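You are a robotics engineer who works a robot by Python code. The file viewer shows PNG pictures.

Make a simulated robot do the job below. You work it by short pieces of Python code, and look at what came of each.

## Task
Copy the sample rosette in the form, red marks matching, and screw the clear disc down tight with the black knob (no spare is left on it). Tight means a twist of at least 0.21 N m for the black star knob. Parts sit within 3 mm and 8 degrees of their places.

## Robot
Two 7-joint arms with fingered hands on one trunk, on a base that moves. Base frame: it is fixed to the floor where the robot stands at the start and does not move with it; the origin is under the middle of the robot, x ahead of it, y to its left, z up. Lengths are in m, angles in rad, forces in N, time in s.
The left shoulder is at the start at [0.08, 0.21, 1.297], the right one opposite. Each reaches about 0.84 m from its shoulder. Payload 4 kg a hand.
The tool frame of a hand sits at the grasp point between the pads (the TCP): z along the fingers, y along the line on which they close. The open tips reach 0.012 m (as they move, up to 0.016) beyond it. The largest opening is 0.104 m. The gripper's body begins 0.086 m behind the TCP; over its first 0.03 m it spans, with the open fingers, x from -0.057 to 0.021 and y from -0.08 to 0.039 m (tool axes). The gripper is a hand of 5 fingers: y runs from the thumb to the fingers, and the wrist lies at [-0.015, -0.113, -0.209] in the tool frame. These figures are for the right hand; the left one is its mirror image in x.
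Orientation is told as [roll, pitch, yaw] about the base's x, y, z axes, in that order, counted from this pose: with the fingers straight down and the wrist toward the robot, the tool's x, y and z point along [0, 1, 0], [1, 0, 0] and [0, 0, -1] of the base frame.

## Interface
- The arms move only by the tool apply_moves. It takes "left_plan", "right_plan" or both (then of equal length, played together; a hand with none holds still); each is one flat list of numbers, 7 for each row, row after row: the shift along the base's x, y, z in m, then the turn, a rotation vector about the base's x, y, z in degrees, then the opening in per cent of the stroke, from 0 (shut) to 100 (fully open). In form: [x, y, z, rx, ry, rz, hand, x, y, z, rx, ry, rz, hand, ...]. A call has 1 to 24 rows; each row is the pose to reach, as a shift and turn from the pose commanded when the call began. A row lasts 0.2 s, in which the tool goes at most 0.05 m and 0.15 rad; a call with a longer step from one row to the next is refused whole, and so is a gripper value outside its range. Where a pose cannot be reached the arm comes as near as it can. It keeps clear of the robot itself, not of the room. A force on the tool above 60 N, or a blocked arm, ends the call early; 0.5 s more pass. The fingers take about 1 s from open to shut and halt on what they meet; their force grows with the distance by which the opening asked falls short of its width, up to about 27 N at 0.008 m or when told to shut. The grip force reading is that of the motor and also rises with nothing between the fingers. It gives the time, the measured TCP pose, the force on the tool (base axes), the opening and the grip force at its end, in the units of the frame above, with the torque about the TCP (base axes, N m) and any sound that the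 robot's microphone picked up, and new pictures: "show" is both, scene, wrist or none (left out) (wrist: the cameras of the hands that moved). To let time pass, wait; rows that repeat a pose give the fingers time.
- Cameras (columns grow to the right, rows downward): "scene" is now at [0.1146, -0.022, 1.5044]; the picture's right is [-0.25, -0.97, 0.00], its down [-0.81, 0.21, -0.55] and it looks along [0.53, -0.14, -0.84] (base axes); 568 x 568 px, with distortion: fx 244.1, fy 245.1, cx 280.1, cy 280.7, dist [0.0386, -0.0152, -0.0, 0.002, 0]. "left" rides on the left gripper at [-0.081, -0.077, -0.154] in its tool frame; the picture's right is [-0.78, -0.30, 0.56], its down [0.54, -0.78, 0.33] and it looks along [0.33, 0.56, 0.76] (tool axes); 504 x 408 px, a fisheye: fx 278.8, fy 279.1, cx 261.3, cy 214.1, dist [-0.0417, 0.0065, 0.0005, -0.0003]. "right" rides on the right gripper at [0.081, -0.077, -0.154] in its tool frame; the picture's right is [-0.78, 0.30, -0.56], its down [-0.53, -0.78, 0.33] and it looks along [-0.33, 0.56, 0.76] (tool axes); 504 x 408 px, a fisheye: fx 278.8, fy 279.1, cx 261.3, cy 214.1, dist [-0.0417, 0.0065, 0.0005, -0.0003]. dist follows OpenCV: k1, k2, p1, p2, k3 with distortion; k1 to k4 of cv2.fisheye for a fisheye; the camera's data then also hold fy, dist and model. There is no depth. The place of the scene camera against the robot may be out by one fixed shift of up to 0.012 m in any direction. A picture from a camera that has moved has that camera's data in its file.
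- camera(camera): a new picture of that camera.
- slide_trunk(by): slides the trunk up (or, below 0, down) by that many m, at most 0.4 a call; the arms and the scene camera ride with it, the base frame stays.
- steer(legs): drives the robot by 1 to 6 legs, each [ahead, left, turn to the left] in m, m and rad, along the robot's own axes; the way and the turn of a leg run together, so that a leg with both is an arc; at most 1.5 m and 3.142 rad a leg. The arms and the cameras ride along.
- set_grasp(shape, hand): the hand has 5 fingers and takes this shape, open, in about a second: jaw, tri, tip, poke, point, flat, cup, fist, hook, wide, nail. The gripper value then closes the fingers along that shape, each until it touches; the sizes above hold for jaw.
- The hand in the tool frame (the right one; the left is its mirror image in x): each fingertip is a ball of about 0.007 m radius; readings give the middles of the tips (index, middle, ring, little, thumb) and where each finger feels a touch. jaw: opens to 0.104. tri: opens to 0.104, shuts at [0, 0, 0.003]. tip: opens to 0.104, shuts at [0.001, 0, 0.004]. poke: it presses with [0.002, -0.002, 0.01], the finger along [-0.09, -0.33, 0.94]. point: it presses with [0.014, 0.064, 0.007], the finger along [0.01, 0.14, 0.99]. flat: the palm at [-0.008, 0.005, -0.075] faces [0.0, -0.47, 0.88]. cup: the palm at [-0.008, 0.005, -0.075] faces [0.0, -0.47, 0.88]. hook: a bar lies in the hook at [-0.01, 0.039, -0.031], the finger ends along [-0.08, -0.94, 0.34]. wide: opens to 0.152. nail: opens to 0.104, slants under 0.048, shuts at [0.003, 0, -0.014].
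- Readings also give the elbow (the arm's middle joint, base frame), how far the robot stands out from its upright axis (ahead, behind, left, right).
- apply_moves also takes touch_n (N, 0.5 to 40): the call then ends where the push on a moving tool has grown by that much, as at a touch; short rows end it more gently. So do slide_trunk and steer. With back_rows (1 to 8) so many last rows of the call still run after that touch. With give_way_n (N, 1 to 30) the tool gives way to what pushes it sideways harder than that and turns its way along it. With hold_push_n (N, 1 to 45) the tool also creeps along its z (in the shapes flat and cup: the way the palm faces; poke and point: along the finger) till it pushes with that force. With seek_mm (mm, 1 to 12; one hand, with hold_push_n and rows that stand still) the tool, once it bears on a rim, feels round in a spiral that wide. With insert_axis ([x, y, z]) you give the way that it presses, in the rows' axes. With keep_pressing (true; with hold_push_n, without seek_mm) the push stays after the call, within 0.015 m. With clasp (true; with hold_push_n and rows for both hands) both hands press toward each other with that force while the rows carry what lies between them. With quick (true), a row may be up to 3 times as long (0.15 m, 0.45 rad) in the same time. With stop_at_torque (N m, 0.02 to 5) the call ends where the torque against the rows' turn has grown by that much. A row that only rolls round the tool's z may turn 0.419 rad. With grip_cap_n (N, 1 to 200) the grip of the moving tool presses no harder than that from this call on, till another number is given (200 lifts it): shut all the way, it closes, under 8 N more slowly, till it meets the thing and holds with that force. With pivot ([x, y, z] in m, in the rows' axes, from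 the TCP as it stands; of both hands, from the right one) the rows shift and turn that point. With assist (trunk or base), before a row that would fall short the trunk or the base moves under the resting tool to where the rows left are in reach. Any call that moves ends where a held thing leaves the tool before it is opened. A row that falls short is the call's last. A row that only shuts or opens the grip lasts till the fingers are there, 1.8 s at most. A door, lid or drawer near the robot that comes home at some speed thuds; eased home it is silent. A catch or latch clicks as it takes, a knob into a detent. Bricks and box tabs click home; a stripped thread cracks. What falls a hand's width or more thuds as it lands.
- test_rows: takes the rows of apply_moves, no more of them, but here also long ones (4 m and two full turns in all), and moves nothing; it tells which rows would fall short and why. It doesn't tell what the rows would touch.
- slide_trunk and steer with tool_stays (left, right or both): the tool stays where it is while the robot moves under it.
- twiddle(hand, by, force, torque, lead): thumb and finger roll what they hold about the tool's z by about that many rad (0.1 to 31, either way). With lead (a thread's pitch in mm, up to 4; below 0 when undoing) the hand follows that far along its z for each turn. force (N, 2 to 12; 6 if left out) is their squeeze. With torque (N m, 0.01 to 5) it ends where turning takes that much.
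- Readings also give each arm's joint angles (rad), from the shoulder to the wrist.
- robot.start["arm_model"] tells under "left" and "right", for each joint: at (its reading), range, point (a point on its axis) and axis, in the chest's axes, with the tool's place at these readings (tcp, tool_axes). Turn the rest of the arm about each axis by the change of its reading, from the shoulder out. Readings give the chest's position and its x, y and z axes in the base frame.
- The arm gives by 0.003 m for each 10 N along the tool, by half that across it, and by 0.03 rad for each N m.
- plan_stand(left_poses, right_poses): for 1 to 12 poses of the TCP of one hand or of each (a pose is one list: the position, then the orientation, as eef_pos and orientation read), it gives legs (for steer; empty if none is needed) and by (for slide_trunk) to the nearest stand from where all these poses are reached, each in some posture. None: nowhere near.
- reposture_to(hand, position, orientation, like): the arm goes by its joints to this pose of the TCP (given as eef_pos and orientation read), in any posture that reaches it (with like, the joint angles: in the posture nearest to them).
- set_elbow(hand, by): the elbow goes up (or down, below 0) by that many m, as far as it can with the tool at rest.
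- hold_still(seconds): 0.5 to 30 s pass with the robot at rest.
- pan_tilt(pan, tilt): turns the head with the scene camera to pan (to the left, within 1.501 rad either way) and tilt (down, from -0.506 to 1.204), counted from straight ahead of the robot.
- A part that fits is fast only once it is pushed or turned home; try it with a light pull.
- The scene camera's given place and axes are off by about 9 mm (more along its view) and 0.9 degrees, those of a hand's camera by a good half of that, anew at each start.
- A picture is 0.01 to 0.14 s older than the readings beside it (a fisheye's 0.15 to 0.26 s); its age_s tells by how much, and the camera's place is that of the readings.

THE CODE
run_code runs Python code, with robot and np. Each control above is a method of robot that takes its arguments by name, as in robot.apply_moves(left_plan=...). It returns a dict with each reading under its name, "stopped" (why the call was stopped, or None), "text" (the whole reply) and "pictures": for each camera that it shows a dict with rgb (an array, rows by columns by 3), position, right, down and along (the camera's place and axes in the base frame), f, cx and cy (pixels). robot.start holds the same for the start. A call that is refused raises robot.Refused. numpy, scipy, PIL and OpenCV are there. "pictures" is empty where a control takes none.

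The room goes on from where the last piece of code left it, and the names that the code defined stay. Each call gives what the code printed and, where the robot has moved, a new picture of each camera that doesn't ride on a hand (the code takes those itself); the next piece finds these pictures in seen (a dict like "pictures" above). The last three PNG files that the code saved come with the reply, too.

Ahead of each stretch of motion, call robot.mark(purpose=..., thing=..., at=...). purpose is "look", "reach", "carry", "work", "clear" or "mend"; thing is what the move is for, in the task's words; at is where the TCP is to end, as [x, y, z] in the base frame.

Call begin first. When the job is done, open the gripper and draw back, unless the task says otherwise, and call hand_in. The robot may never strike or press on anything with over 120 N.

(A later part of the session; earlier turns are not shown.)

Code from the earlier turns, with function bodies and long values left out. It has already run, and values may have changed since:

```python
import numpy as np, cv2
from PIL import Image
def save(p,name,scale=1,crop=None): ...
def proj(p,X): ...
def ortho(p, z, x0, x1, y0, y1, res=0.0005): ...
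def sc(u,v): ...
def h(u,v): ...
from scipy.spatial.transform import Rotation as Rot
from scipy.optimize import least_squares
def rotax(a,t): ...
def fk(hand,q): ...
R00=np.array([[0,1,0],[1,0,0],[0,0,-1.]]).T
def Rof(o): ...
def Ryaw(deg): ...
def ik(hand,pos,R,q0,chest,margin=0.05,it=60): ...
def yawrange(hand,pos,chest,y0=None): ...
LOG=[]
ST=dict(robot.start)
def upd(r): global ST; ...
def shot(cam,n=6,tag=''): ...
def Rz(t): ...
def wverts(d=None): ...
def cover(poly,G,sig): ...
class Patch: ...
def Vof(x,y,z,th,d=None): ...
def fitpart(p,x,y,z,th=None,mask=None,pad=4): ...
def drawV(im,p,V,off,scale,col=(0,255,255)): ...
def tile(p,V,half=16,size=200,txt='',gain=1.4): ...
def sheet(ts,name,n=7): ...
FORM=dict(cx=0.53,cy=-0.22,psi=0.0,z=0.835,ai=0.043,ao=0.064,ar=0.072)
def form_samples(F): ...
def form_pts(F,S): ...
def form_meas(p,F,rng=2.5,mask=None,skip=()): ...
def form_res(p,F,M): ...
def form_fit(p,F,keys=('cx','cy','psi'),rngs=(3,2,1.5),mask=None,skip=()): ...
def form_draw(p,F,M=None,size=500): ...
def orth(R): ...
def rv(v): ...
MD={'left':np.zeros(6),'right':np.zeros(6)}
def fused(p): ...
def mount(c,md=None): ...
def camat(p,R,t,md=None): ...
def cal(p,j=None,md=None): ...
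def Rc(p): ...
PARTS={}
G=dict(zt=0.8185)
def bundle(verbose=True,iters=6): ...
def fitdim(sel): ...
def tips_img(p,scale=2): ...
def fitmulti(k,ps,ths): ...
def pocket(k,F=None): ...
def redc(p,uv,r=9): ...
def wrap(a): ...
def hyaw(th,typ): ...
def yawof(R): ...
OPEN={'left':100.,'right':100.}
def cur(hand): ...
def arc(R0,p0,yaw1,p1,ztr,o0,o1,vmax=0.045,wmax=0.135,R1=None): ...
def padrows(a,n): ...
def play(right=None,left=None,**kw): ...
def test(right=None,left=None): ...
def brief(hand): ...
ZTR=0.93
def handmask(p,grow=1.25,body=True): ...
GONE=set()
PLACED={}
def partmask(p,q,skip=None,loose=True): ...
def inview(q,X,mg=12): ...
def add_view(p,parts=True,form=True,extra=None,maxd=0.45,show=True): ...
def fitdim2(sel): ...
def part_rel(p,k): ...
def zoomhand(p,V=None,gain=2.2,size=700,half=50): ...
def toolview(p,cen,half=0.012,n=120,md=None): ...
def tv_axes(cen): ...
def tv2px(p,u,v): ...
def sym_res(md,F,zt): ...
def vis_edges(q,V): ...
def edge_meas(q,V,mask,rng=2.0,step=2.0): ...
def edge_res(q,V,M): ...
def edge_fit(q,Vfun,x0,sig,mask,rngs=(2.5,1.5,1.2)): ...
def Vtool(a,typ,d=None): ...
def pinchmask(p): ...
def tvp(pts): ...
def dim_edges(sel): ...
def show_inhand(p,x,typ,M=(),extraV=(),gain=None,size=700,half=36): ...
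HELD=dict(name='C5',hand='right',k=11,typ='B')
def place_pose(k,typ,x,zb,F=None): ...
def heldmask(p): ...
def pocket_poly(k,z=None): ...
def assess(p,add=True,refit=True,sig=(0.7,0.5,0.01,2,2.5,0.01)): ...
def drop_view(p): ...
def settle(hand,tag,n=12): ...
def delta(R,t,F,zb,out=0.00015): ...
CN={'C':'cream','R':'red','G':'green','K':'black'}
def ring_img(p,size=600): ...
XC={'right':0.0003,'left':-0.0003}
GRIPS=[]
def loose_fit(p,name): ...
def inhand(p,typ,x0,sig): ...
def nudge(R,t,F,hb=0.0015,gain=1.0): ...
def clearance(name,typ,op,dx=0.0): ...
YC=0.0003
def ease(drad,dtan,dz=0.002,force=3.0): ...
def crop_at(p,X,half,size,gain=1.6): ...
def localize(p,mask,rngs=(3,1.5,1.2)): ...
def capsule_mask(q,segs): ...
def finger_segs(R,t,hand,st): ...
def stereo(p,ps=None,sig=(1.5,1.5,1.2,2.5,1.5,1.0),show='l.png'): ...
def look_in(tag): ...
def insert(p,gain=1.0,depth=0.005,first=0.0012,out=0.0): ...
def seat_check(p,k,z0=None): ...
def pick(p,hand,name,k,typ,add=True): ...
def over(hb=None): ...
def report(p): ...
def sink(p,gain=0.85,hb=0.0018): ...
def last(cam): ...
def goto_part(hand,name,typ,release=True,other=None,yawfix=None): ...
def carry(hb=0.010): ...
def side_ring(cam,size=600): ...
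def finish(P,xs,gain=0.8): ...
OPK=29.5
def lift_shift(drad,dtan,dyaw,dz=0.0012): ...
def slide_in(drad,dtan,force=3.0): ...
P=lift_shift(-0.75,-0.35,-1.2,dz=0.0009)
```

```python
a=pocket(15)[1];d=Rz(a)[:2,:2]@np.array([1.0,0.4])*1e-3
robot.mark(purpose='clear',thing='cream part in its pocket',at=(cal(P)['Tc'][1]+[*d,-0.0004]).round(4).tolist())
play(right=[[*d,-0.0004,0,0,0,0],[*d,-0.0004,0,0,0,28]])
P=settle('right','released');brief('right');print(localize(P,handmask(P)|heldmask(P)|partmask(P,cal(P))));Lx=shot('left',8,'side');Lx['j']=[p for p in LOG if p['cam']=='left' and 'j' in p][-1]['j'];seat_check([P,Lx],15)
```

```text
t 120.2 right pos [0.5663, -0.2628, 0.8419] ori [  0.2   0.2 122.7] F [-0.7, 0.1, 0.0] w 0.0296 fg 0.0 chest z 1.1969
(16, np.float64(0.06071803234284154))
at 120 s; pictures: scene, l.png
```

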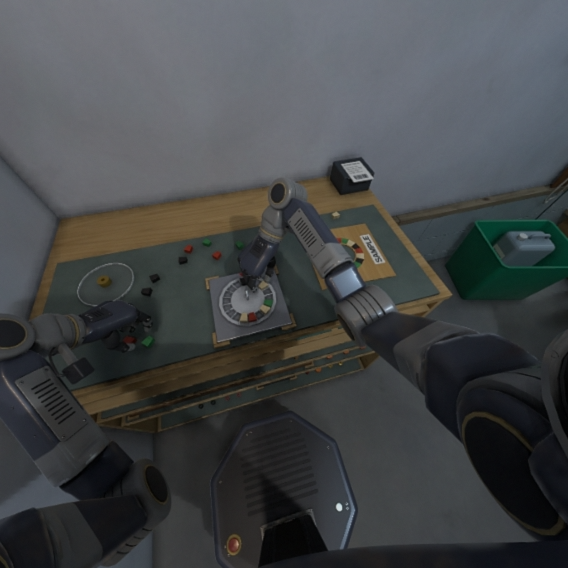

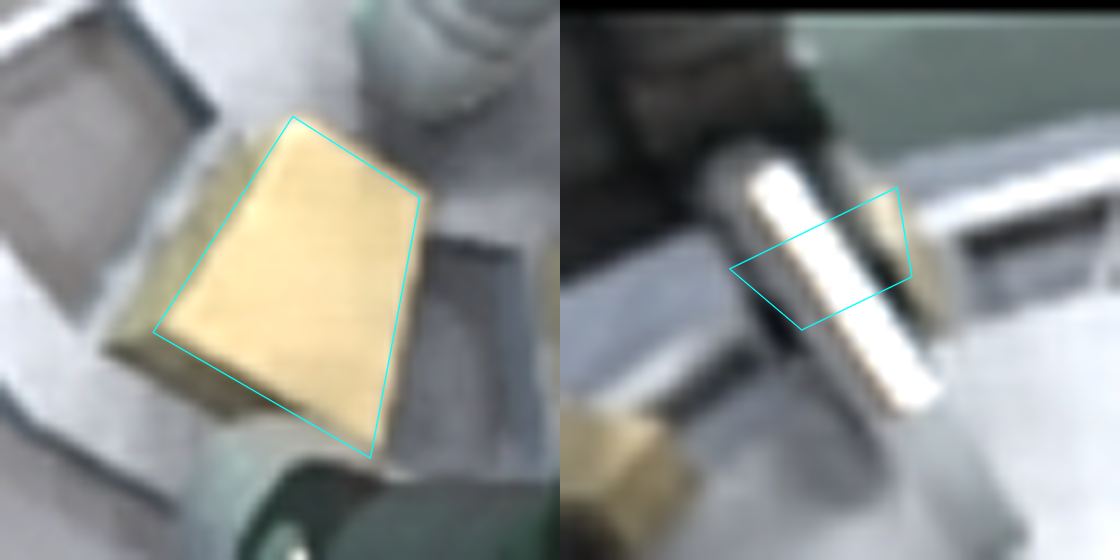

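```python
PLACED[15]='C1'
a=np.radians(np.arange(0,360,20));RING=np.c_[FORM['cx']+0.075*np.cos(a),FORM['cy']+0.075*np.sin(a),FORM['z']+0*a]
for ph in (25,35,45):
    q=camat(last('right'),Ryaw(ph),np.array([0.45,-0.49,0.865]));uv=proj(q,np.vstack([RING,RING+[0,0,0.03]]));print(ph,q['position'],uv.min(0),uv.max(0))
R0_,t0_=cal(last('right'))['Tc'];rows=arc(R0_,t0_,np.radians(35),[0.45,-0.49,0.865],ZTR,28,28);print(test(right=rows)[:100])
robot.mark(purpose='clear',thing='the form',at=[0.45,-0.49,0.865])
play(right=rows);Rx=settle('right','rest');brief('right');add_view(Rx,maxd=0.3);Lx=shot('left',12,'hover G4');add_view(Lx,maxd=0.3);bundle(iters=4)
save(ring_img(Rx,700),'r.png');save(ring_img(Lx,700),'l.png')
```

```text
25 [ 0.3475 -0.4517  1.0196] [ 89.0071 -16.8199] [216.3393  68.879 ]
35 [ 0.3424 -0.4701  1.0196] [129.8948 -11.4503] [249.4843  73.2941]
45 [ 0.3406 -0.4891  1.0196] [168.4361  -1.6675] [280.2842  84.3683]
every row is in reach
right fingertips at the last pose, as now bent (base frame): [[0.468, -0.478, 
t 124.3 right pos [0.451, -0.4919, 0.8647] ori [-0.5 -0.1 35. ] F [0.4, 0.2, 0.1] w 0.0296 fg 0.1 chest z 1.1962
 form 24 pts, med 0.09 shift mm [ 0.2397 -0.1637] deg 0.25
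 form 34 pts, med 0.13 shift mm [-0.8098  0.8341] deg -0.06
  G4 shift [-0.7  0.1] dth 0.0 c 2.5 dist 0.22
rms 0.59 left [ 2.6  5.   6.1 -0.2 10.3 -0.2] [0.4 0.4 0.7 0.9 0.9 0.8] right [-3.2  0.5 -0.6 -5.6 -3.8  7.5] [0.2 0.2 0.7 0.5 0.4 0.7]
 form [ 536.33 -218.28   21.49  829.31   44.62   67.42   75.08  812.82] [0.19 0.16 0.67 0.67 0.03 0.05 0.05 0.66] jit [0.51 0.4  0.5  0.32 0.24 0.4 ]
at 124 s; pictures: scene, r.png, l.png
```

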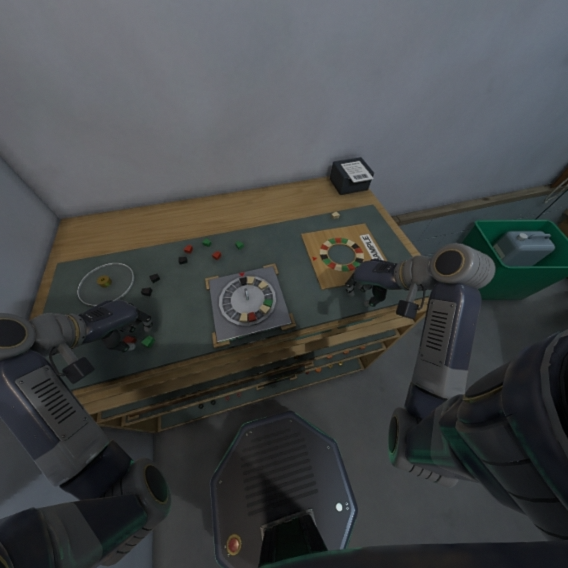

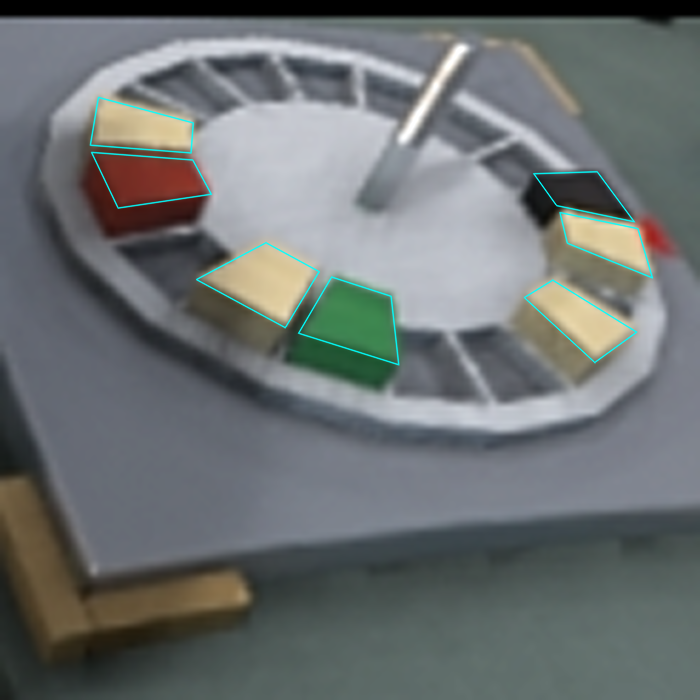

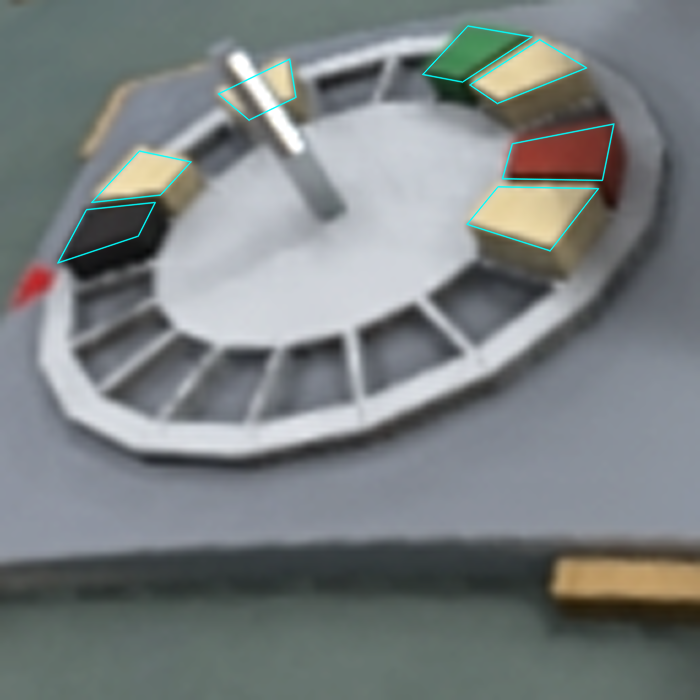

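```python
PP={};TOPE=[(4,5),(5,6),(6,7),(7,4)];FLOOR=dict(d=0.005)
def Vplaced(k,a=None,dz=0):
    a=PP.get(k,np.zeros(3)) if a is None else a;xy,al=pocket(k);xy=xy+Rz(al)[:2,:2]@a[:2]*1e-3
    return Vof(*xy,FORM['z']-FLOOR['d']+dz*1e-3,al+np.radians(a[2]))
def studmask(q):
    c=np.array([FORM['cx'],FORM['cy'],FORM['z']]);return capsule_mask(q,[(c+[0,0,0.048*i/3],c+[0,0,0.048*(i+1)/3],0.0042,0.0042) for i in range(3)])
def top_meas(q,V,mask,rg,step=3.0): return [m for m in edge_meas(q,V,mask,rg,step) if m[0] in TOPE]
def fit_placed(k,views,free_z=False):
    a=np.zeros(4);sg=np.array([0.5,0.5,1.5,3.0 if free_z else 0.01])
    for rg in (1.8,1.2):
        Ms=[top_meas(q,Vplaced(k,a[:3],a[3]),m,rg,2.0) for q,m in views]
        def f(x):
            e=np.concatenate([edge_res(q,Vplaced(k,x[:3],x[3]),M) for (q,m),M in zip(views,Ms) if M]+[[]])/0.35;return np.r_[np.sign(e)*np.sqrt(np.log1p(e*e)),x/sg*0.7]
        a=least_squares(f,a).x
    return a,[len(M) for M in Ms]
def mkview(p,extra=None):
    q=cal(p);m=handmask(p)|studmask(q);return q,(m if extra is None else m|extra)
VW=[mkview(Rx),mkview(Lx)]
for k in sorted(PLACED):
    a,n=fit_placed(k,VW,True);PP[k]=fit_placed(k,VW)[0][:3];print(k,PLACED[k],a.round(2),n,PP[k].round(2))
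def localize(p,mask,rngs=(3,1.5,1.2),occl=None):
    j=np.zeros(6);sg=np.array([.0008]*3+[.001]*3);q=cal(p,j);om=handmask(p)|studmask(q)
    if occl is not None: om=om|occl
    for i,rg in enumerate(rngs):
        q=cal(p,j);M=form_meas(q,FORM,rg,mask|studmask(q));MT=[(Vplaced(k),top_meas(q,Vplaced(k),om,rg)) for k in PP if inview(q,Vplaced(k).mean(0))] if i else []
        MT=[m for m in MT if m[1]]
        def f(a):
            qq=cal(p,a*sg);e=np.concatenate([form_res(qq,FORM,M)/0.2 if M else []]+[edge_res(qq,V,m)/0.6 for V,m in MT]);return np.r_[np.sign(e)*np.sqrt(2*np.log1p(e*e/2)),a]
        j=least_squares(f,j/sg).x*sg
    p['j']=j;return len(M),sum(len(m[1]) for m in MT),round(float(np.median(np.abs(form_res(cal(p),FORM,M)))),2)
j0=Lx['j'].copy();print(localize(Lx,handmask(Lx)|partmask(Lx,cal(Lx))),(j0*1e3).round(2),(Lx['j']*1e3).round(2))
```

```text
0 K4 [-0.64 -0.95 -0.5   0.7 ] [13, 15] [ 0.26 -0.97  0.21]
8 C2 [0.07 0.12 0.74 0.83] [17, 20] [-0.57  0.57  1.54]
9 R4 [0.24 0.35 0.89 0.95] [13, 11] [-0.43 -0.9  -0.12]
11 C5 [ 0.17 -0.13  0.4   0.76] [19, 17] [-0.71 -0.05 -0.03]
12 G5 [ 0.09  0.29 -0.03  0.46] [18, 15] [-0.48  0.43  0.08]
15 C1 [-0.42  0.26  0.88  0.99] [16, 3] [-0.67  1.4   0.52]
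17 C3 [-0.09  0.06 -0.22  0.8 ] [15, 13] [0.77 0.21 0.23]
(34, 64, 0.08) [ 0.21 -0.13  0.5   0.02  0.22 -0.03] [ 0.35 -0.36  0.36  0.67  0.2   0.26]
at 124 s; pictures: none, as the robot has not moved
```

```python
FLOOR['d']=0.0042
for k in sorted(PLACED): PP[k]=np.zeros(3);PP[k]=fit_placed(k,VW)[0][:3]
print({k:v.round(1) for k,v in PP.items()})
def partmask(p,q,skip=None,loose=True):
    m=np.zeros(p['rgb'].shape[:2],np.uint8)
    Vs=[Vof(*PARTS[k]['xy'],G['zt'],PARTS[k]['th']) for k in PARTS if k not in GONE and k!=skip and loose]
    for k in PLACED:
        if k!=skip: V=Vplaced(k);V[:4,2]=FORM['z']+0.0005;Vs.append(V)
    for V in Vs:
        if (V.mean(0)-q['position'])@q['along']>0.03: cv2.fillPoly(m,[np.round(cv2.convexHull(proj(q,V).astype(np.float32))).astype(np.int32)],1)
    return m>0 if skip is None else cv2.dilate(m,np.ones((3,3),np.uint8))>0
def ring_img(p,size=600):
    q=cal(p);a=np.radians(np.arange(0,360,20));uv=proj(q,np.c_[FORM['cx']+0.08*np.cos(a),FORM['cy']+0.08*np.sin(a),FORM['z']+0*a]);lo=np.floor(uv.min(0)).astype(int)-4;n=int(np.ptp(uv,axis=0).max())+9
    im=cv2.copyMakeBorder(p['rgb'],600,600,600,600,cv2.BORDER_CONSTANT)[lo[1]+600:lo[1]+600+n,lo[0]+600:lo[0]+600+n];im=cv2.resize(np.clip(im*1.4,0,255).astype(np.uint8),(size,size),interpolation=cv2.INTER_CUBIC)
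    for k in PLACED: cv2.polylines(im,[np.round(((proj(q,Vplaced(k,np.zeros(3))[4:])-lo+.5)*size/n-.5)*16).astype(np.int32)],True,(0,255,255),1,cv2.LINE_AA,4)
    return im
ZG=0.0150
def pick(p,hand,name,k,typ,add=True):
    if add: add_view(p,maxd=0.32);bundle(False,3)
    xy,th,R,t,a=loose_fit(p,name);dpos=np.linalg.norm(xy-PARTS[name]['xy']);print(' loose',name,xy,'th %.1f'%np.degrees(th),'edge corr',a.round(2),'vs map %.1f mm'%(dpos*1e3),'jit',(p['j']*1e3).round(1))
    t1=tile(cal(p),Vof(*xy,G['zt'],th),24,400,name,2.0);save(t1,'s.png')
    assert dpos<0.006 and abs(wrap(th-PARTS[name]['th']))<0.2
    R1=Rz(hyaw(th,typ))@R00;tgt=np.r_[xy-R1[:2,1]*YC-R1[:2,0]*XC[hand],G['zt']+ZG];d=tgt-t;Rd=np.degrees(Rot.from_matrix(R1@R.T).as_rotvec())
    robot.mark(purpose='reach',thing=CN[name[0]]+' part',at=tgt.round(4).tolist());o=OPEN[hand]
    rows=[[*d[:2]*0.9,d[2]*0.45,*Rd*0.9,o],[*d[:2],d[2]*0.85,*Rd,o],[*d,*Rd,o],[*d,*Rd,0]]
    r=play(**{hand:rows},grip_cap_n=7);g=settle(hand,'grip '+name,12);brief(hand);print(' touch',ST.get(hand+'_touch'))
    HELD.update(name=name,hand=hand,k=k,typ=typ,x=np.array([0,0.3,ZG*1e3,0,0,0]));GONE.add(name)
    add_view(g,extra=heldmask(g),maxd=0.36);bundle(False,3);tg=cal(g)['Tc'][1] if 'j' in g else fused(g)[1]
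    z=(tg[2]-G['zt'])*1e3;print(' grip height: reading %.2f, vision %.2f'%((fused(g)[1][2]-G['zt'])*1e3,z))
    x,M,sd=inhand(g,typ,[0,0.3,z,0,0,1.0],[2,1,0.01,4,0.01,0.01]);HELD['x']=x;GRIPS.append((hand,name,typ,x.copy()));print(' in hand',x.round(2),len(M),'landing err',((tg-tgt)*1e3).round(1))
    save(np.hstack([t1,show_inhand(g,x,typ,M,size=400)]),'s.png')
    assert 0.016<ST[hand+'_grip_width']<0.023 and abs(x[0])<3.5 and abs(x[3])<8
    HELD['x'][3]*=0.4;HELD['x'][5]=1.5;return g
g=pick(Lx,'left','G4',4,'B',add=False)
R0_,t0_=cal(last('left'))['Tc'];a=arc(R0_,t0_,hyaw(pocket(4)[1],'B'),np.r_[pocket(4)[0],0.848],ZTR,0,0);print(len(a),test(left=a)[:60])
```

```text
{0: array([-0.8, -0.9, -0.6]), 8: array([0. , 0.1, 0.8]), 9: array([0.2, 0.4, 0.8]), 11: array([ 0.2, -0.1,  0.5]), 12: array([0.4, 0.2, 0. ]), 15: array([-0.5,  0.5,  1. ]), 17: array([-0.1,  0.1, -0.2])}
 loose G4 [0.4842 0.0334] th 137.1 edge corr [0.1  0.16 0.19] vs map 0.1 mm jit [ 0.3 -0.4  0.4  0.7  0.2  0.3]
t 127.0 left pos [0.4858, 0.0338, 0.8277] ori [ -0.1  -0.2 -42.9] F [0.0, 0.6, -0.1] w 0.0169 fg 6.6 chest z 1.1962
 touch [[-0.0003, 0.0102, 0.0028], None, None, None, [0.0005, -0.012, 0.0027]]
 form 36 pts, med 0.11 shift mm [ 0.5956 -0.0052] deg -0.20
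 grip height: reading 14.49, vision 14.57
 in hand [-0.74 -1.25 14.57  0.06  0.    1.  ] 49 landing err [ 1.  -0.2 -0.4]
12 every row is in reach
left fingertips at the last pose, as n
at 127 s; pictures: scene, s.png
```

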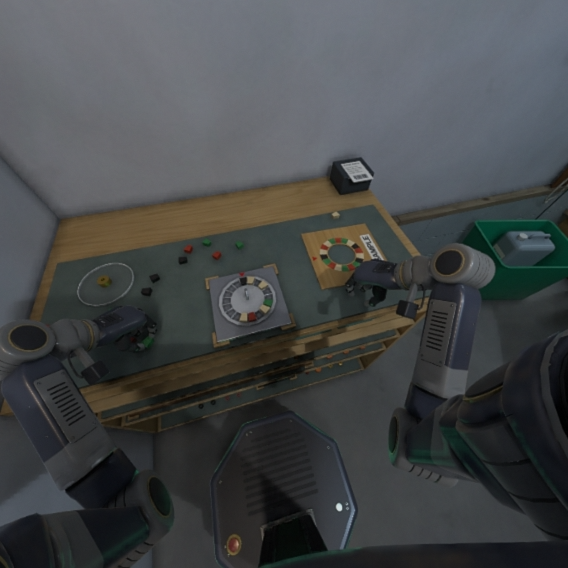

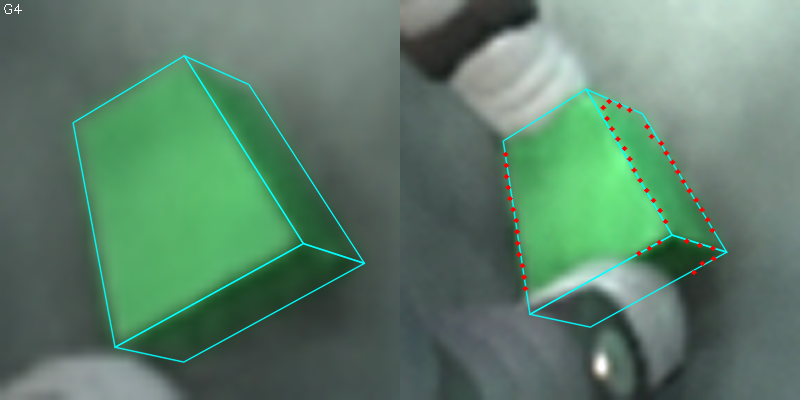

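```python
def over(hb=None):
    k=HELD['k'];hb=hb or (0.0115 if ((k+1)%18 in PLACED or (k-1)%18 in PLACED) else 0.0045)
    p=carry(hb);add_view(p,extra=heldmask(p),maxd=0.33);bundle(False,3);jb=p.get('j',np.zeros(6)).copy()
    hm=heldmask(p);n=localize(p,handmask(p)|hm|partmask(p,cal(p)),occl=hm);print(' own form',n,'bundle jit',(jb*1e3).round(1),'local',(p['j']*1e3).round(1))
    x,Mi,sd=inhand(p,HELD['typ'],HELD['x'],(1,1.2,0.01,2,1.0,0.5));print(' in hand',HELD['x'].round(2),'->',x.round(2),len(Mi));HELD['x']=x;report(p)
    print('landing',((cal(p)['Tc'][1]-HELD['tp'])*1e3).round(2));return p
def look_in(tag):
    hd=HELD['hand'];p=settle(hd,tag) if not ST['stopped'] else shot(hd,12,tag);brief(hd);hm=heldmask(p)
    print(' own form',localize(p,handmask(p)|hm|partmask(p,cal(p)),occl=hm));return p
def stereo(p,ps=None,sig=(1.5,1.5,0.6,2.5,1.2,0.7),show='l.png'):
    hd=HELD['hand'];oc='left' if hd=='right' else 'right';typ=HELD['typ'];ps=ps or shot(oc,10,'side')
    q=cal(p);R,t=q['Tc'];Vw=lambda a:Vtool(a,typ)@R.T+t;segs=finger_segs(R,t,hd,p['st']);qs=cal(ps,np.zeros(6))
    hm=np.zeros((408,504),np.uint8);cv2.fillPoly(hm,[np.round(cv2.convexHull(proj(qs,Vw(HELD['x'])).astype(np.float32))).astype(np.int32)],1);oc_=capsule_mask(qs,segs['i']+segs['t'])|(hm>0)
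    n=localize(ps,handmask(ps)|partmask(ps,qs)|oc_,occl=oc_);qs=cal(ps);c=Vw(HELD['x']).mean(0)
    near=[s for k in 'it' for s in segs[k] if np.linalg.norm(segs[k][0][0]-qs['position'])<np.linalg.norm(c-qs['position'])+0.008]
    ms=capsule_mask(qs,near)|handmask(ps)|studmask(qs);m0=pinchmask(p);low=c[2]-0.0065<FORM['z']+0.003
    for k in PLACED:
        V=Vplaced(k)
        for qq,mm in ((qs,ms),(q,m0)):
            if np.linalg.norm((V.mean(0)-qq['position'])[:2])<np.linalg.norm((c-qq['position'])[:2]) and np.linalg.norm(V.mean(0)-c)<0.045 and c[2]<FORM['z']+0.014:
                z=np.zeros((408,504),np.uint8);cv2.fillPoly(z,[np.round(cv2.convexHull(proj(qq,V).astype(np.float32))).astype(np.int32)],1);mm|=z>0
    x0=HELD['x'].copy();x=x0.copy();ok=lambda M:[m for m in M if not(low and max(m[0])<4)]
    for rg in (2,1.3,1.1):
        M0=ok(edge_meas(q,Vw(x),m0,rg));M1=ok(edge_meas(qs,Vw(x),ms,rg,1.5))
        def f(a):
            V=Vw(a);e=np.r_[edge_res(q,V,M0)/0.3,edge_res(qs,V,M1)/0.5 if M1 else []];return np.r_[np.sign(e)*np.sqrt(np.log1p(e*e)),(a-x0)/np.array(sig)*0.7]
        r=least_squares(f,x);x=r.x
    sd=np.sqrt(np.diag(np.linalg.inv(r.jac.T@r.jac)));V=Vw(x);b=V[:4].mean(0);xy,a=pocket(HELD['k']);u=V[0]+V[1]-V[2]-V[3]
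    print(' stereo',x.round(2),'sd z %.2f'%sd[2],'pts',len(M0),len(M1),'side form',n);print('  part-pocket radial %.2f tang %.2f mm, yaw %.2f deg, bottom over wall %.2f mm'%(*(Rz(-a)[:2,:2]@(b[:2]-xy)*1e3),np.degrees(wrap(np.arctan2(u[1],u[0])-a)),(b[2]-FORM['z'])*1e3))
    ims=[]
    for pp,qq,M,half in ((p,q,M0,36),(ps,qs,M1,22)):
        im,off,s=crop_at(pp,c,half,560,1.7);drawV(im,qq,V,off,s)
        for kk in (-1,0,1): cv2.polylines(im,[np.round(((proj(qq,pocket_poly(HELD['k']+kk))-off+.5)*s-.5)*16).astype(np.int32)],True,(255,255,0),1,cv2.LINE_AA,4)
        for m in M: cv2.circle(im,tuple(np.round(((m[2]-off+.5)*s-.5)*16).astype(int).tolist()),32,(255,0,0),-1,cv2.LINE_AA,4)
        ims.append(im)
    save(np.hstack(ims),show);return x
P=over();xs=stereo(P);save(P,'r.png',2);print({k:(v*1e3).round(1) for k,v in MD.items()})
```

```text
t 130.3 left pos [0.5448, -0.1626, 0.85] ori [ -0.1  -0.1 -98.9] F [0.3, 0.3, 0.0] w 0.017 fg 6.9 chest z 1.1962
 form 19 pts, med 0.06 shift mm [ 0.0926 -0.5365] deg 0.09
  R2 shift [-1.1 -0.5] dth 0.2 c 1.9 dist 0.31
 own form (19, 89, 0.07) bundle jit [-0.1  0.5  0.2  0.2 -0.2 -0.3] local [-0.   0.4  0.   0.  -0.3 -0.8]
 in hand [-0.74 -1.25 14.57  0.02  0.    1.5 ] -> [-0.54 -1.29 14.57  0.81  0.44  2.27] 37
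 => radial 1.67 tang 0.97 mm, yaw 0.64 deg, bottom over wall 5.83 mm
landing [-0.79  0.68  1.34]
 stereo [-0.62 -1.35 14.43  0.95  0.54  2.93] sd z 0.39 pts 40 10 side form (25, 68, 0.07)
  part-pocket radial 1.84 tang 1.02 mm, yaw 0.78 deg, bottom over wall 5.98 mm
{'left': array([ 2.4,  4.8,  5.9, -0. , 10.6, -0.1]), 'right': array([-3.2,  0.5, -0.6, -5.6, -3.8,  7.5])}
at 130 s; pictures: scene, l.png, r.png
```

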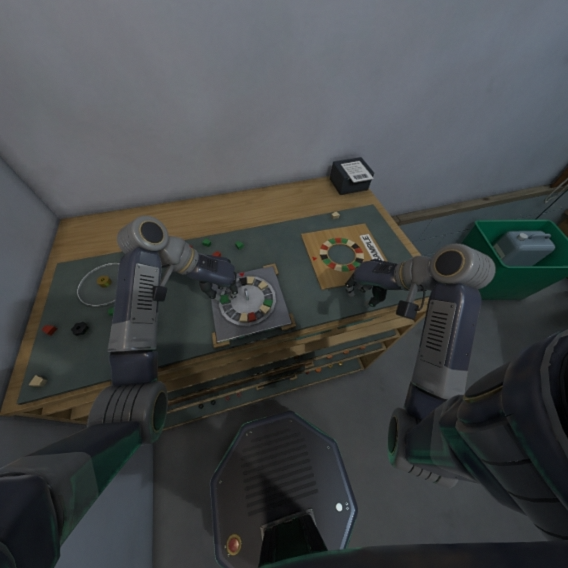

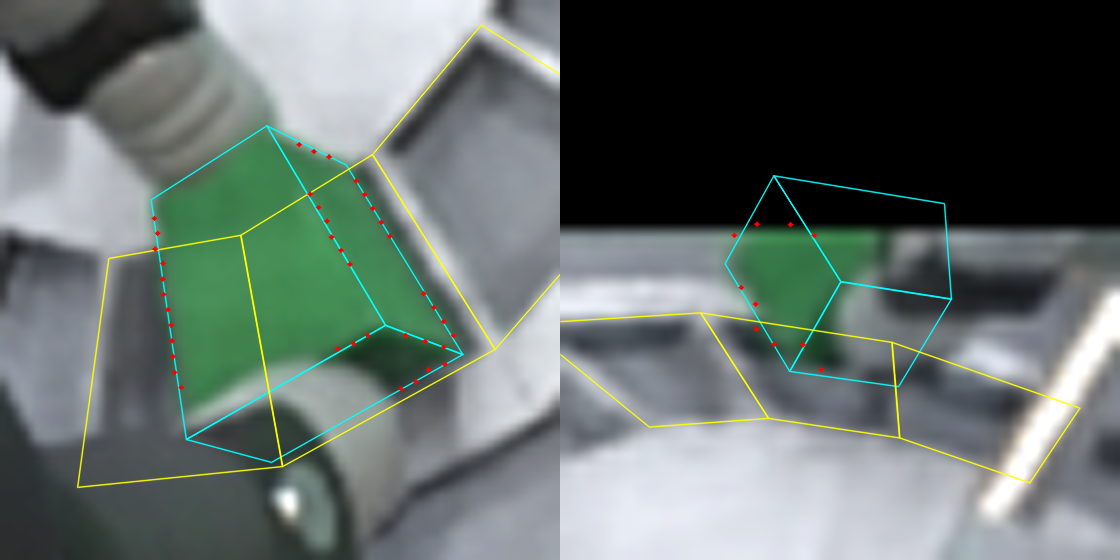

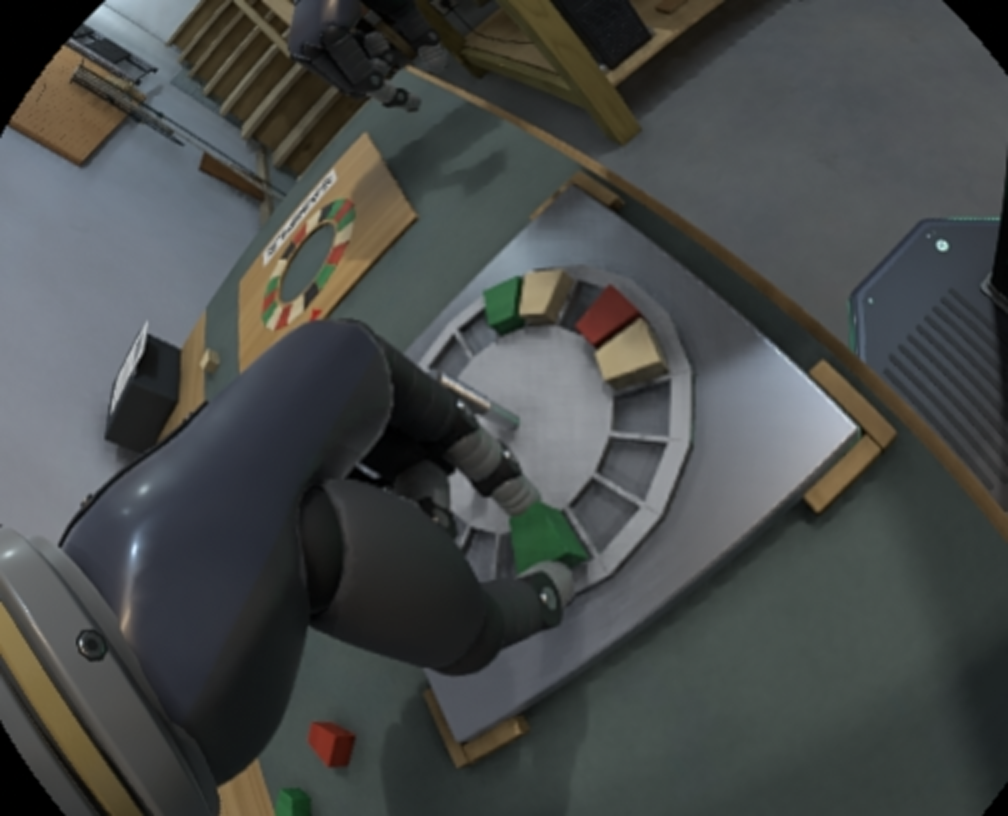

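```python
def delta(R,t,F,zb,out=0.0):
    x=HELD['x'].copy();xy,a=pocket(HELD['k'],F);xy=xy+out*np.array([np.cos(a),np.sin(a)])
    V=Vtool(x,HELD['typ'])@R.T;u=V[0]+V[1]-V[2]-V[3];dy=wrap(a-np.arctan2(u[1],u[0]))
    if abs(dy)<np.radians(0.7): dy=0.0
    t1=np.r_[xy,zb]-Rz(dy)@V[:4].mean(0)
    return t1-t,np.array([0,0,np.degrees(dy)])
def finish(P,xs=None,gain=0.8,w=0.5):
    if xs is not None: HELD['x']=HELD['x']*(1-w)+xs*w
    e,hb=report(P)
    if np.linalg.norm(e)>0.8 or hb>7:
        P=sink(P,gain);assert not ST['stopped'];xs=stereo(P,sig=(0.3,0.3,0.15,0.8,0.4,0.3));HELD['x']=(HELD['x']+xs)/2;e,hb=report(P)
        assert np.linalg.norm(e)<1.6 and hb>0.2
    n=np.linalg.norm(e);return insert(P,0.7 if n>0.3 else 0.0,first=min(0.0012,hb*1e-3),depth=0.0065)
P=finish(P,xs,w=0.3)
```

```text
=> radial 1.72 tang 0.98 mm, yaw 0.68 deg, bottom over wall 5.88 mm
 cmd [ 0.57 -1.48 -4.08] [0. 0. 0.]
t 131.5 left pos [0.5453, -0.1655, 0.8447] ori [ -0.1  -0.1 -98.9] F [0.2, 0.2, 2.1] w 0.017 fg 7.0 chest z 1.1962
 own form (17, 92, 0.08)
 move error [-0.61 -0.56 -0.78] [-0.06  0.08  0.01]
 => radial -0.32 tang 0.73 mm, yaw 0.69 deg, bottom over wall 1.02 mm
 stereo [-0.5  -1.24 14.66  1.09  0.68  2.54] sd z 0.17 pts 32 11 side form (25, 68, 0.06)
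  part-pocket radial -0.37 tang 0.63 mm, yaw 0.93 deg, bottom over wall 0.89 mm
 => radial -0.34 tang 0.68 mm, yaw 0.81 deg, bottom over wall 0.95 mm
 cmd [0.49 0.16 0.  ] [ 0.    0.   -0.81]
STOPPED: stopped in row 4 (left hand): the force on the tool changed by as much as was asked; the commanded pose now lies on the row's line, as far along as the tool got
t 133.0 left pos [0.5458, -0.1642, 0.8415] ori [ -0.1   0.1 -99.8] F [0.4, -1.0, -0.4] w 0.0168 fg 6.7 chest z 1.1962
 own form (17, 92, 0.06)
 move error [ 0.72 -0.22 -3.08] [0.12 0.07 0.04] tips over wall 1.46
 stereo [-0.97 -1.8  13.87  0.63  0.61  3.51] sd z 0.33 pts 32 12 side form (24, 67, 0.05)
  part-pocket radial 0.53 tang -0.10 mm, yaw -0.30 deg, bottom over wall -1.39 mm
at 133 s; pictures: scene, l.png
```

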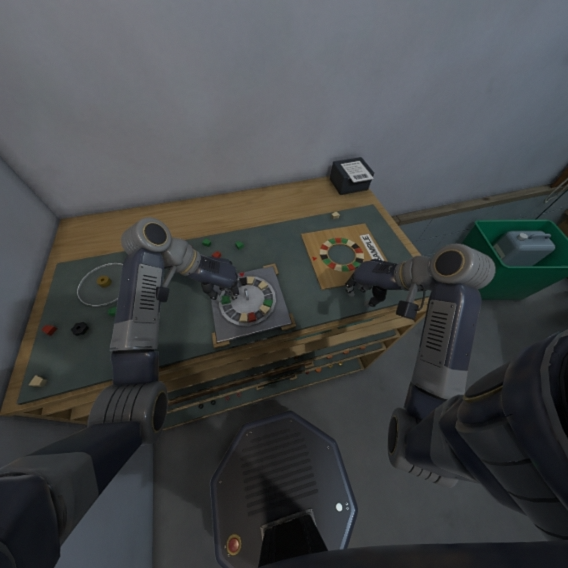

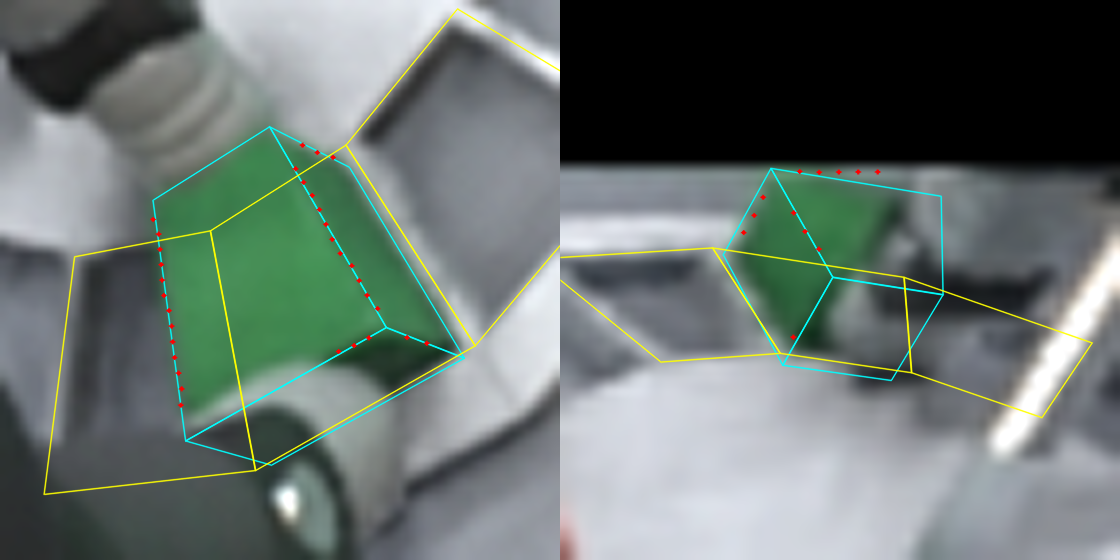

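```python
_em=edge_meas
BORDER=np.ones((408,504),bool);BORDER[4:-4,4:-4]=False
def edge_meas(q,V,mask,rng=2.0,step=2.0): return _em(q,V,mask|BORDER,rng,step)
def map_new(views=()):
    Rx=shot('right',8,'side');localize(Rx,handmask(Rx)|partmask(Rx,cal(Rx)));vs=[mkview(Rx)]+[mkview(p) for p in views]
    for k in PLACED:
        if k not in PP:
            a,n=fit_placed(k,vs,True);PP[k]=fit_placed(k,vs)[0][:3];print(' seated',k,PLACED[k],'dr dt dyaw dz',a.round(2),n)
    return ring_img(Rx,400)
def next_part(name,k,typ,op=31.):
    global OPK;OPK=op
    P=goto_part('left',name,typ);RI=map_new()
    try: g=pick(P,'left',name,k,typ)
    finally: save(np.hstack([RI,np.array(Image.open('s.png'))]),'s.png')
    R0_,t0_=cal(last('left'))['Tc'];a=arc(R0_,t0_,hyaw(pocket(k)[1],typ),np.r_[pocket(k)[0],0.85],ZTR,0,0);tx=test(left=a);print(len(a),tx.split('\n')[0]);assert tx.startswith('every row')
next_part('R2',2,'B')
P=over();xs=stereo(P)
```

```text
t 138.2 left pos [0.717, -0.1528, 0.8486] ori [  0.3   0.2 -49.3] F [-0.2, 0.3, 0.4] w 0.0335 fg 0.1 chest z 1.1962
 seated 4 G4 dr dt dyaw dz [-0.   -0.04  0.25 -0.36] [6]
 form 13 pts, med 0.07 shift mm [ 0.3049 -1.1575] deg 0.32
  G2 shift [ 0.5 -1.1] dth -0.7 c 1.8 dist 0.23
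  K1 shift [-0.2 -0.8] dth -0.1 c 2.7 dist 0.23
  R1 shift [ 0.1 -0.4] dth -1.3 c 3.4 dist 0.25
  R2 shift [ 0.1 -0.8] dth -0.3 c 2.3 dist 0.21
 loose R2 [ 0.7166 -0.1545] th 130.3 edge corr [0.15 0.02 0.08] vs map 0.2 mm jit [ 0.   0.6 -0.3  0.3  0.  -0.3]
t 141.1 left pos [0.7153, -0.1541, 0.827] ori [ -0.1   0.1 -49.8] F [-1.1, -0.3, -0.7] w 0.0189 fg 6.9 chest z 1.1962
 touch [[-0.0002, 0.0107, 0.0029], None, None, None, [-0.0001, -0.0106, 0.0029]]
 form 10 pts, med 0.14 shift mm [-0.3031  1.194 ] deg 0.00
  G2 shift [-0.7  1.2] dth -0.8 c 1.8 dist 0.22
  K1 shift [-1.1  0.9] dth 0.9 c 2.2 dist 0.22
  R1 shift [-1.6  0.8] dth -0.1 c 3.2 dist 0.23
 grip height: reading 14.97, vision 15.22
 in hand [ 1.02 -0.18 15.22  0.93  0.    1.  ] 48 landing err [-1.  -0.7  0.2]
16 every row is in reach
t 145.4 left pos [0.5781, -0.1804, 0.8487] ori [  -0.1    0.1 -138.9] F [-1.0, -0.3, -0.2] w 0.0187 fg 6.6 chest z 1.1962
 form 15 pts, med 0.11 shift mm [-0.4481 -0.1961] deg -0.03
 own form (14, 100, 0.1) bundle jit [ 0.3  0.1 -0.2  0.  -0.1  0.1] local [ 0.3  0.1 -0.  -0.  -0.4  0.3]
 in hand [ 1.02 -0.18 15.22  0.37  0.    1.5 ] -> [ 0.92 -0.35 15.22  1.51  0.21  1.77] 37
 => radial 0.60 tang -0.14 mm, yaw 1.46 deg, bottom over wall 3.88 mm
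landing [-0.58 -0.08 -0.61]
 stereo [ 1.43  0.29 16.26  1.22  0.41  1.99] sd z 0.44 pts 39 7 side form (23, 67, 0.08)
  part-pocket radial 0.00 tang -0.69 mm, yaw 1.16 deg, bottom over wall 2.85 mm
at 145 s; pictures: scene, s.png, l.png
```

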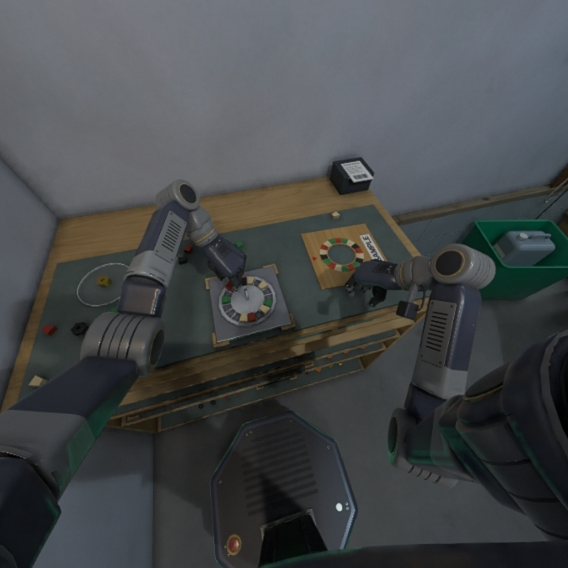

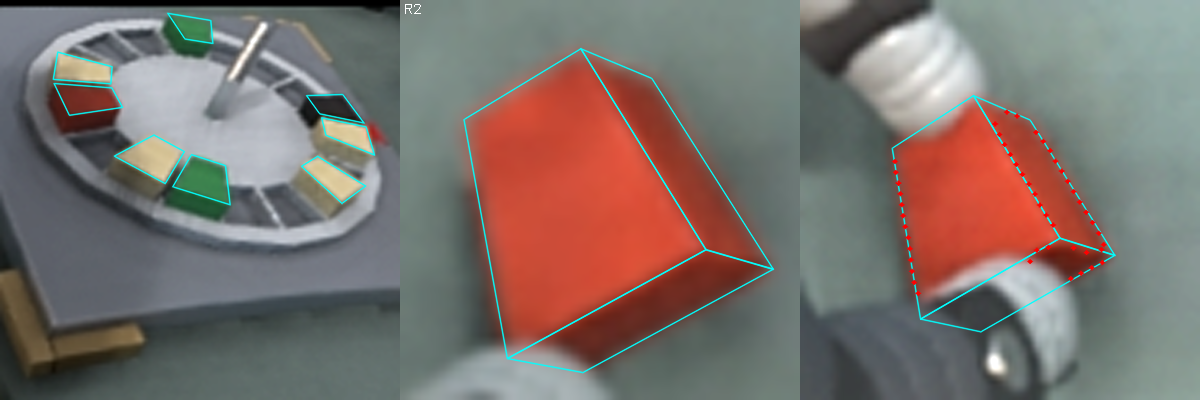

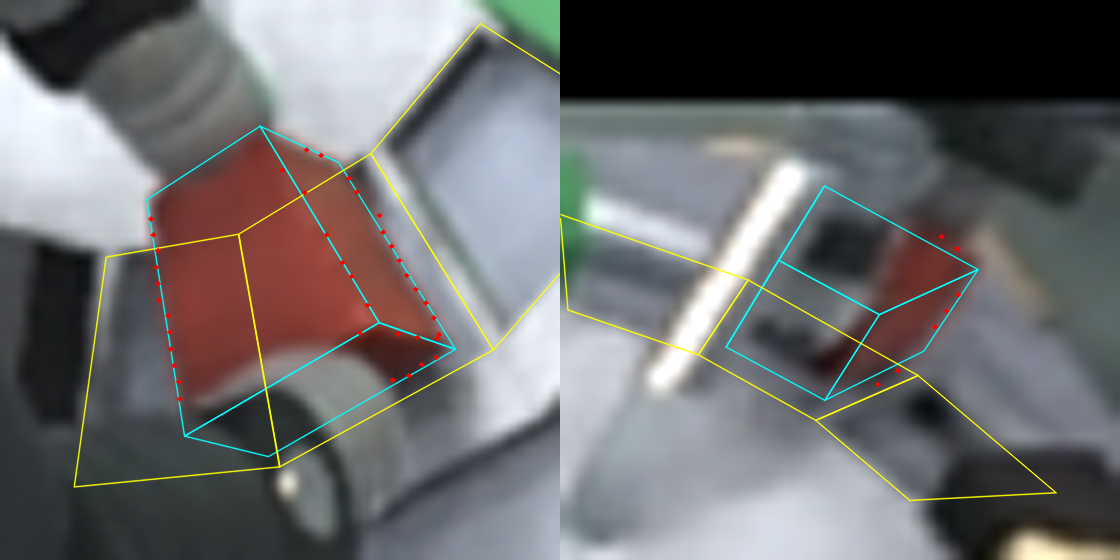

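```python
P=finish(P,xs,w=0.15)
```

```text
=> radial 0.51 tang -0.22 mm, yaw 1.41 deg, bottom over wall 3.73 mm
 cmd [-0.36 -0.1  -2.53] [ 0.    0.   -1.41]
STOPPED: stopped in row 4 (left hand): the force on the tool changed by as much as was asked; the commanded pose now lies on the row's line, as far along as the tool got
t 146.9 left pos [0.578, -0.1824, 0.8421] ori [  -0.2    0.  -140.3] F [0.0, 0.1, 0.0] w 0.0195 fg 7.1 chest z 1.1962
 own form (13, 101, 0.09)
 move error [-0.01  0.08 -4.74] [ 0.08 -0.03 -0.03] tips over wall 0.84
 stereo [ 0.8   0.18 15.28  1.21  0.02  2.25] sd z 0.43 pts 27 4 side form (22, 67, 0.06)
  part-pocket radial -0.14 tang 0.25 mm, yaw -0.29 deg, bottom over wall -3.43 mm
at 147 s; pictures: scene, l.png
```

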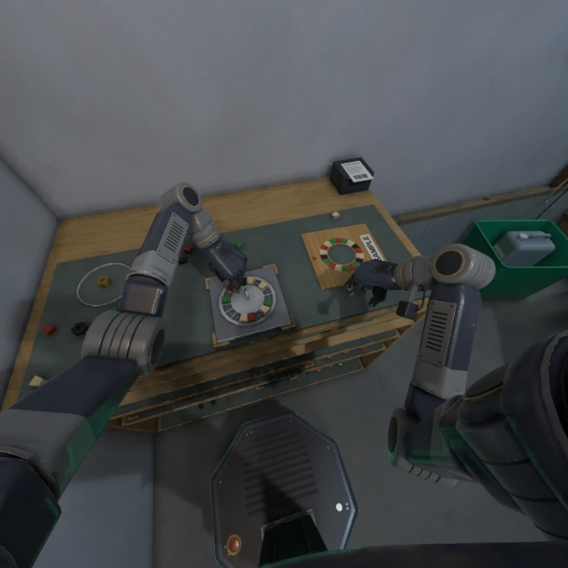

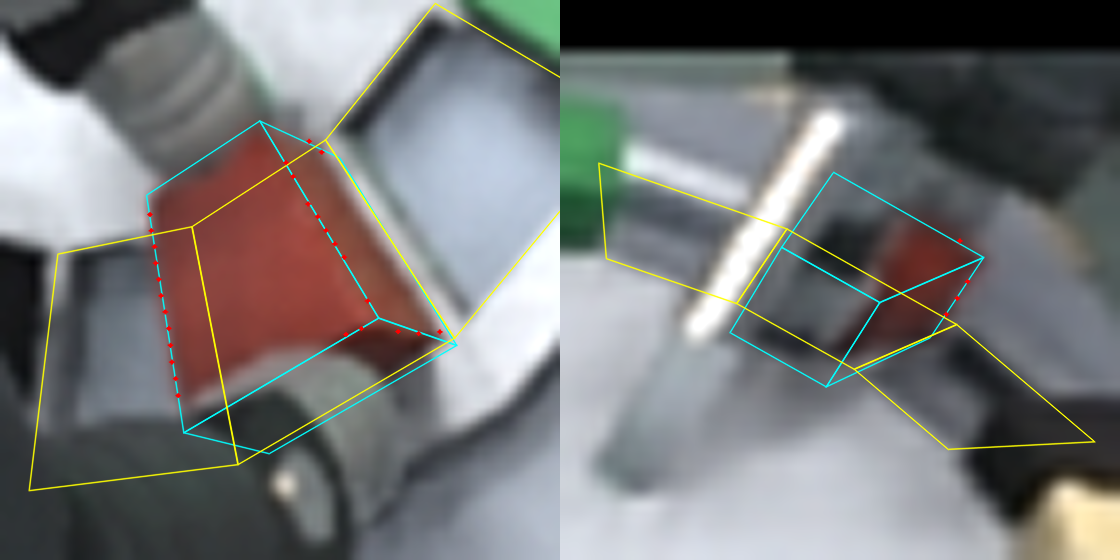

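```python
next_part('R1',5,'B',29.5)
P=over();xs=stereo(P,sig=(1,1,0.3,2,1,0.5))
```

```text
t 152.9 left pos [0.7631, -0.0716, 0.848] ori [  0.3   0.1 -30.1] F [0.3, -0.6, 0.0] w 0.0308 fg 0.1 chest z 1.1962
 seated 2 R2 dr dt dyaw dz [-0.03  0.17 -0.16 -0.37] [6]
 no form ValueError
  G1 shift [-0.5 -0.3] dth -0.9 c 1.9 dist 0.21
  G2 shift [-0.4 -0.2] dth -1.3 c 2.4 dist 0.23
  K1 shift [-0.4 -0.3] dth -0.0 c 2.6 dist 0.19
  R1 shift [-0.7 -0.3] dth -0.7 c 2.2 dist 0.21
 loose R1 [ 0.7626 -0.0721] th 149.1 edge corr [ 0.17  0.13 -0.19] vs map 0.1 mm jit [ 0.3  0.2  0.1  0.  -0.  -0. ]
t 155.6 left pos [0.7625, -0.0723, 0.8285] ori [ -0.2   0.  -30.6] F [-0.2, -0.4, 0.2] w 0.0194 fg 6.4 chest z 1.1962
 touch [[-0.0001, 0.0111, 0.0036], None, None, None, [-0.0005, -0.011, 0.0028]]
 no form ValueError
  G1 shift [-0.1 -0.6] dth -0.1 c 2.0 dist 0.20
  G2 shift [-0.  -0.7] dth -1.1 c 2.5 dist 0.22
  K1 shift [-0.3 -0.5] dth 0.8 c 2.2 dist 0.18
 grip height: reading 15.52, vision 15.37
 in hand [-0.19  0.07 15.37  0.86  0.    1.  ] 52 landing err [-0.1 -0.3  0.4]
11 every row is in reach
t 158.8 left pos [0.5259, -0.163, 0.8556] ori [ -0.2  -0.1 -79.2] F [-0.4, 0.1, 0.3] w 0.0194 fg 6.7 chest z 1.1961
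 form 19 pts, med 0.11 shift mm [0.1564 0.5249] deg 0.13
 own form (19, 110, 0.08) bundle jit [-0.2 -0.3  0.3  0.2  0.1 -0.3] local [-0.1 -0.3  0.3  0.2  0.1 -0.5]
 in hand [-0.19  0.07 15.37  0.34  0.    1.5 ] -> [ 0.1   0.19 15.37  0.55 -2.73  1.38] 48
 => radial -0.05 tang -0.05 mm, yaw 0.05 deg, bottom over wall 11.56 mm
landing [-0.68 -0.19  0.05]
 stereo [ 0.31  0.24 15.61  0.54 -4.09  1.47] sd z 0.28 pts 49 4 side form (22, 72, 0.07)
  part-pocket radial -0.08 tang -0.02 mm, yaw 0.01 deg, bottom over wall 11.33 mm
at 159 s; pictures: scene, s.png, l.png
```

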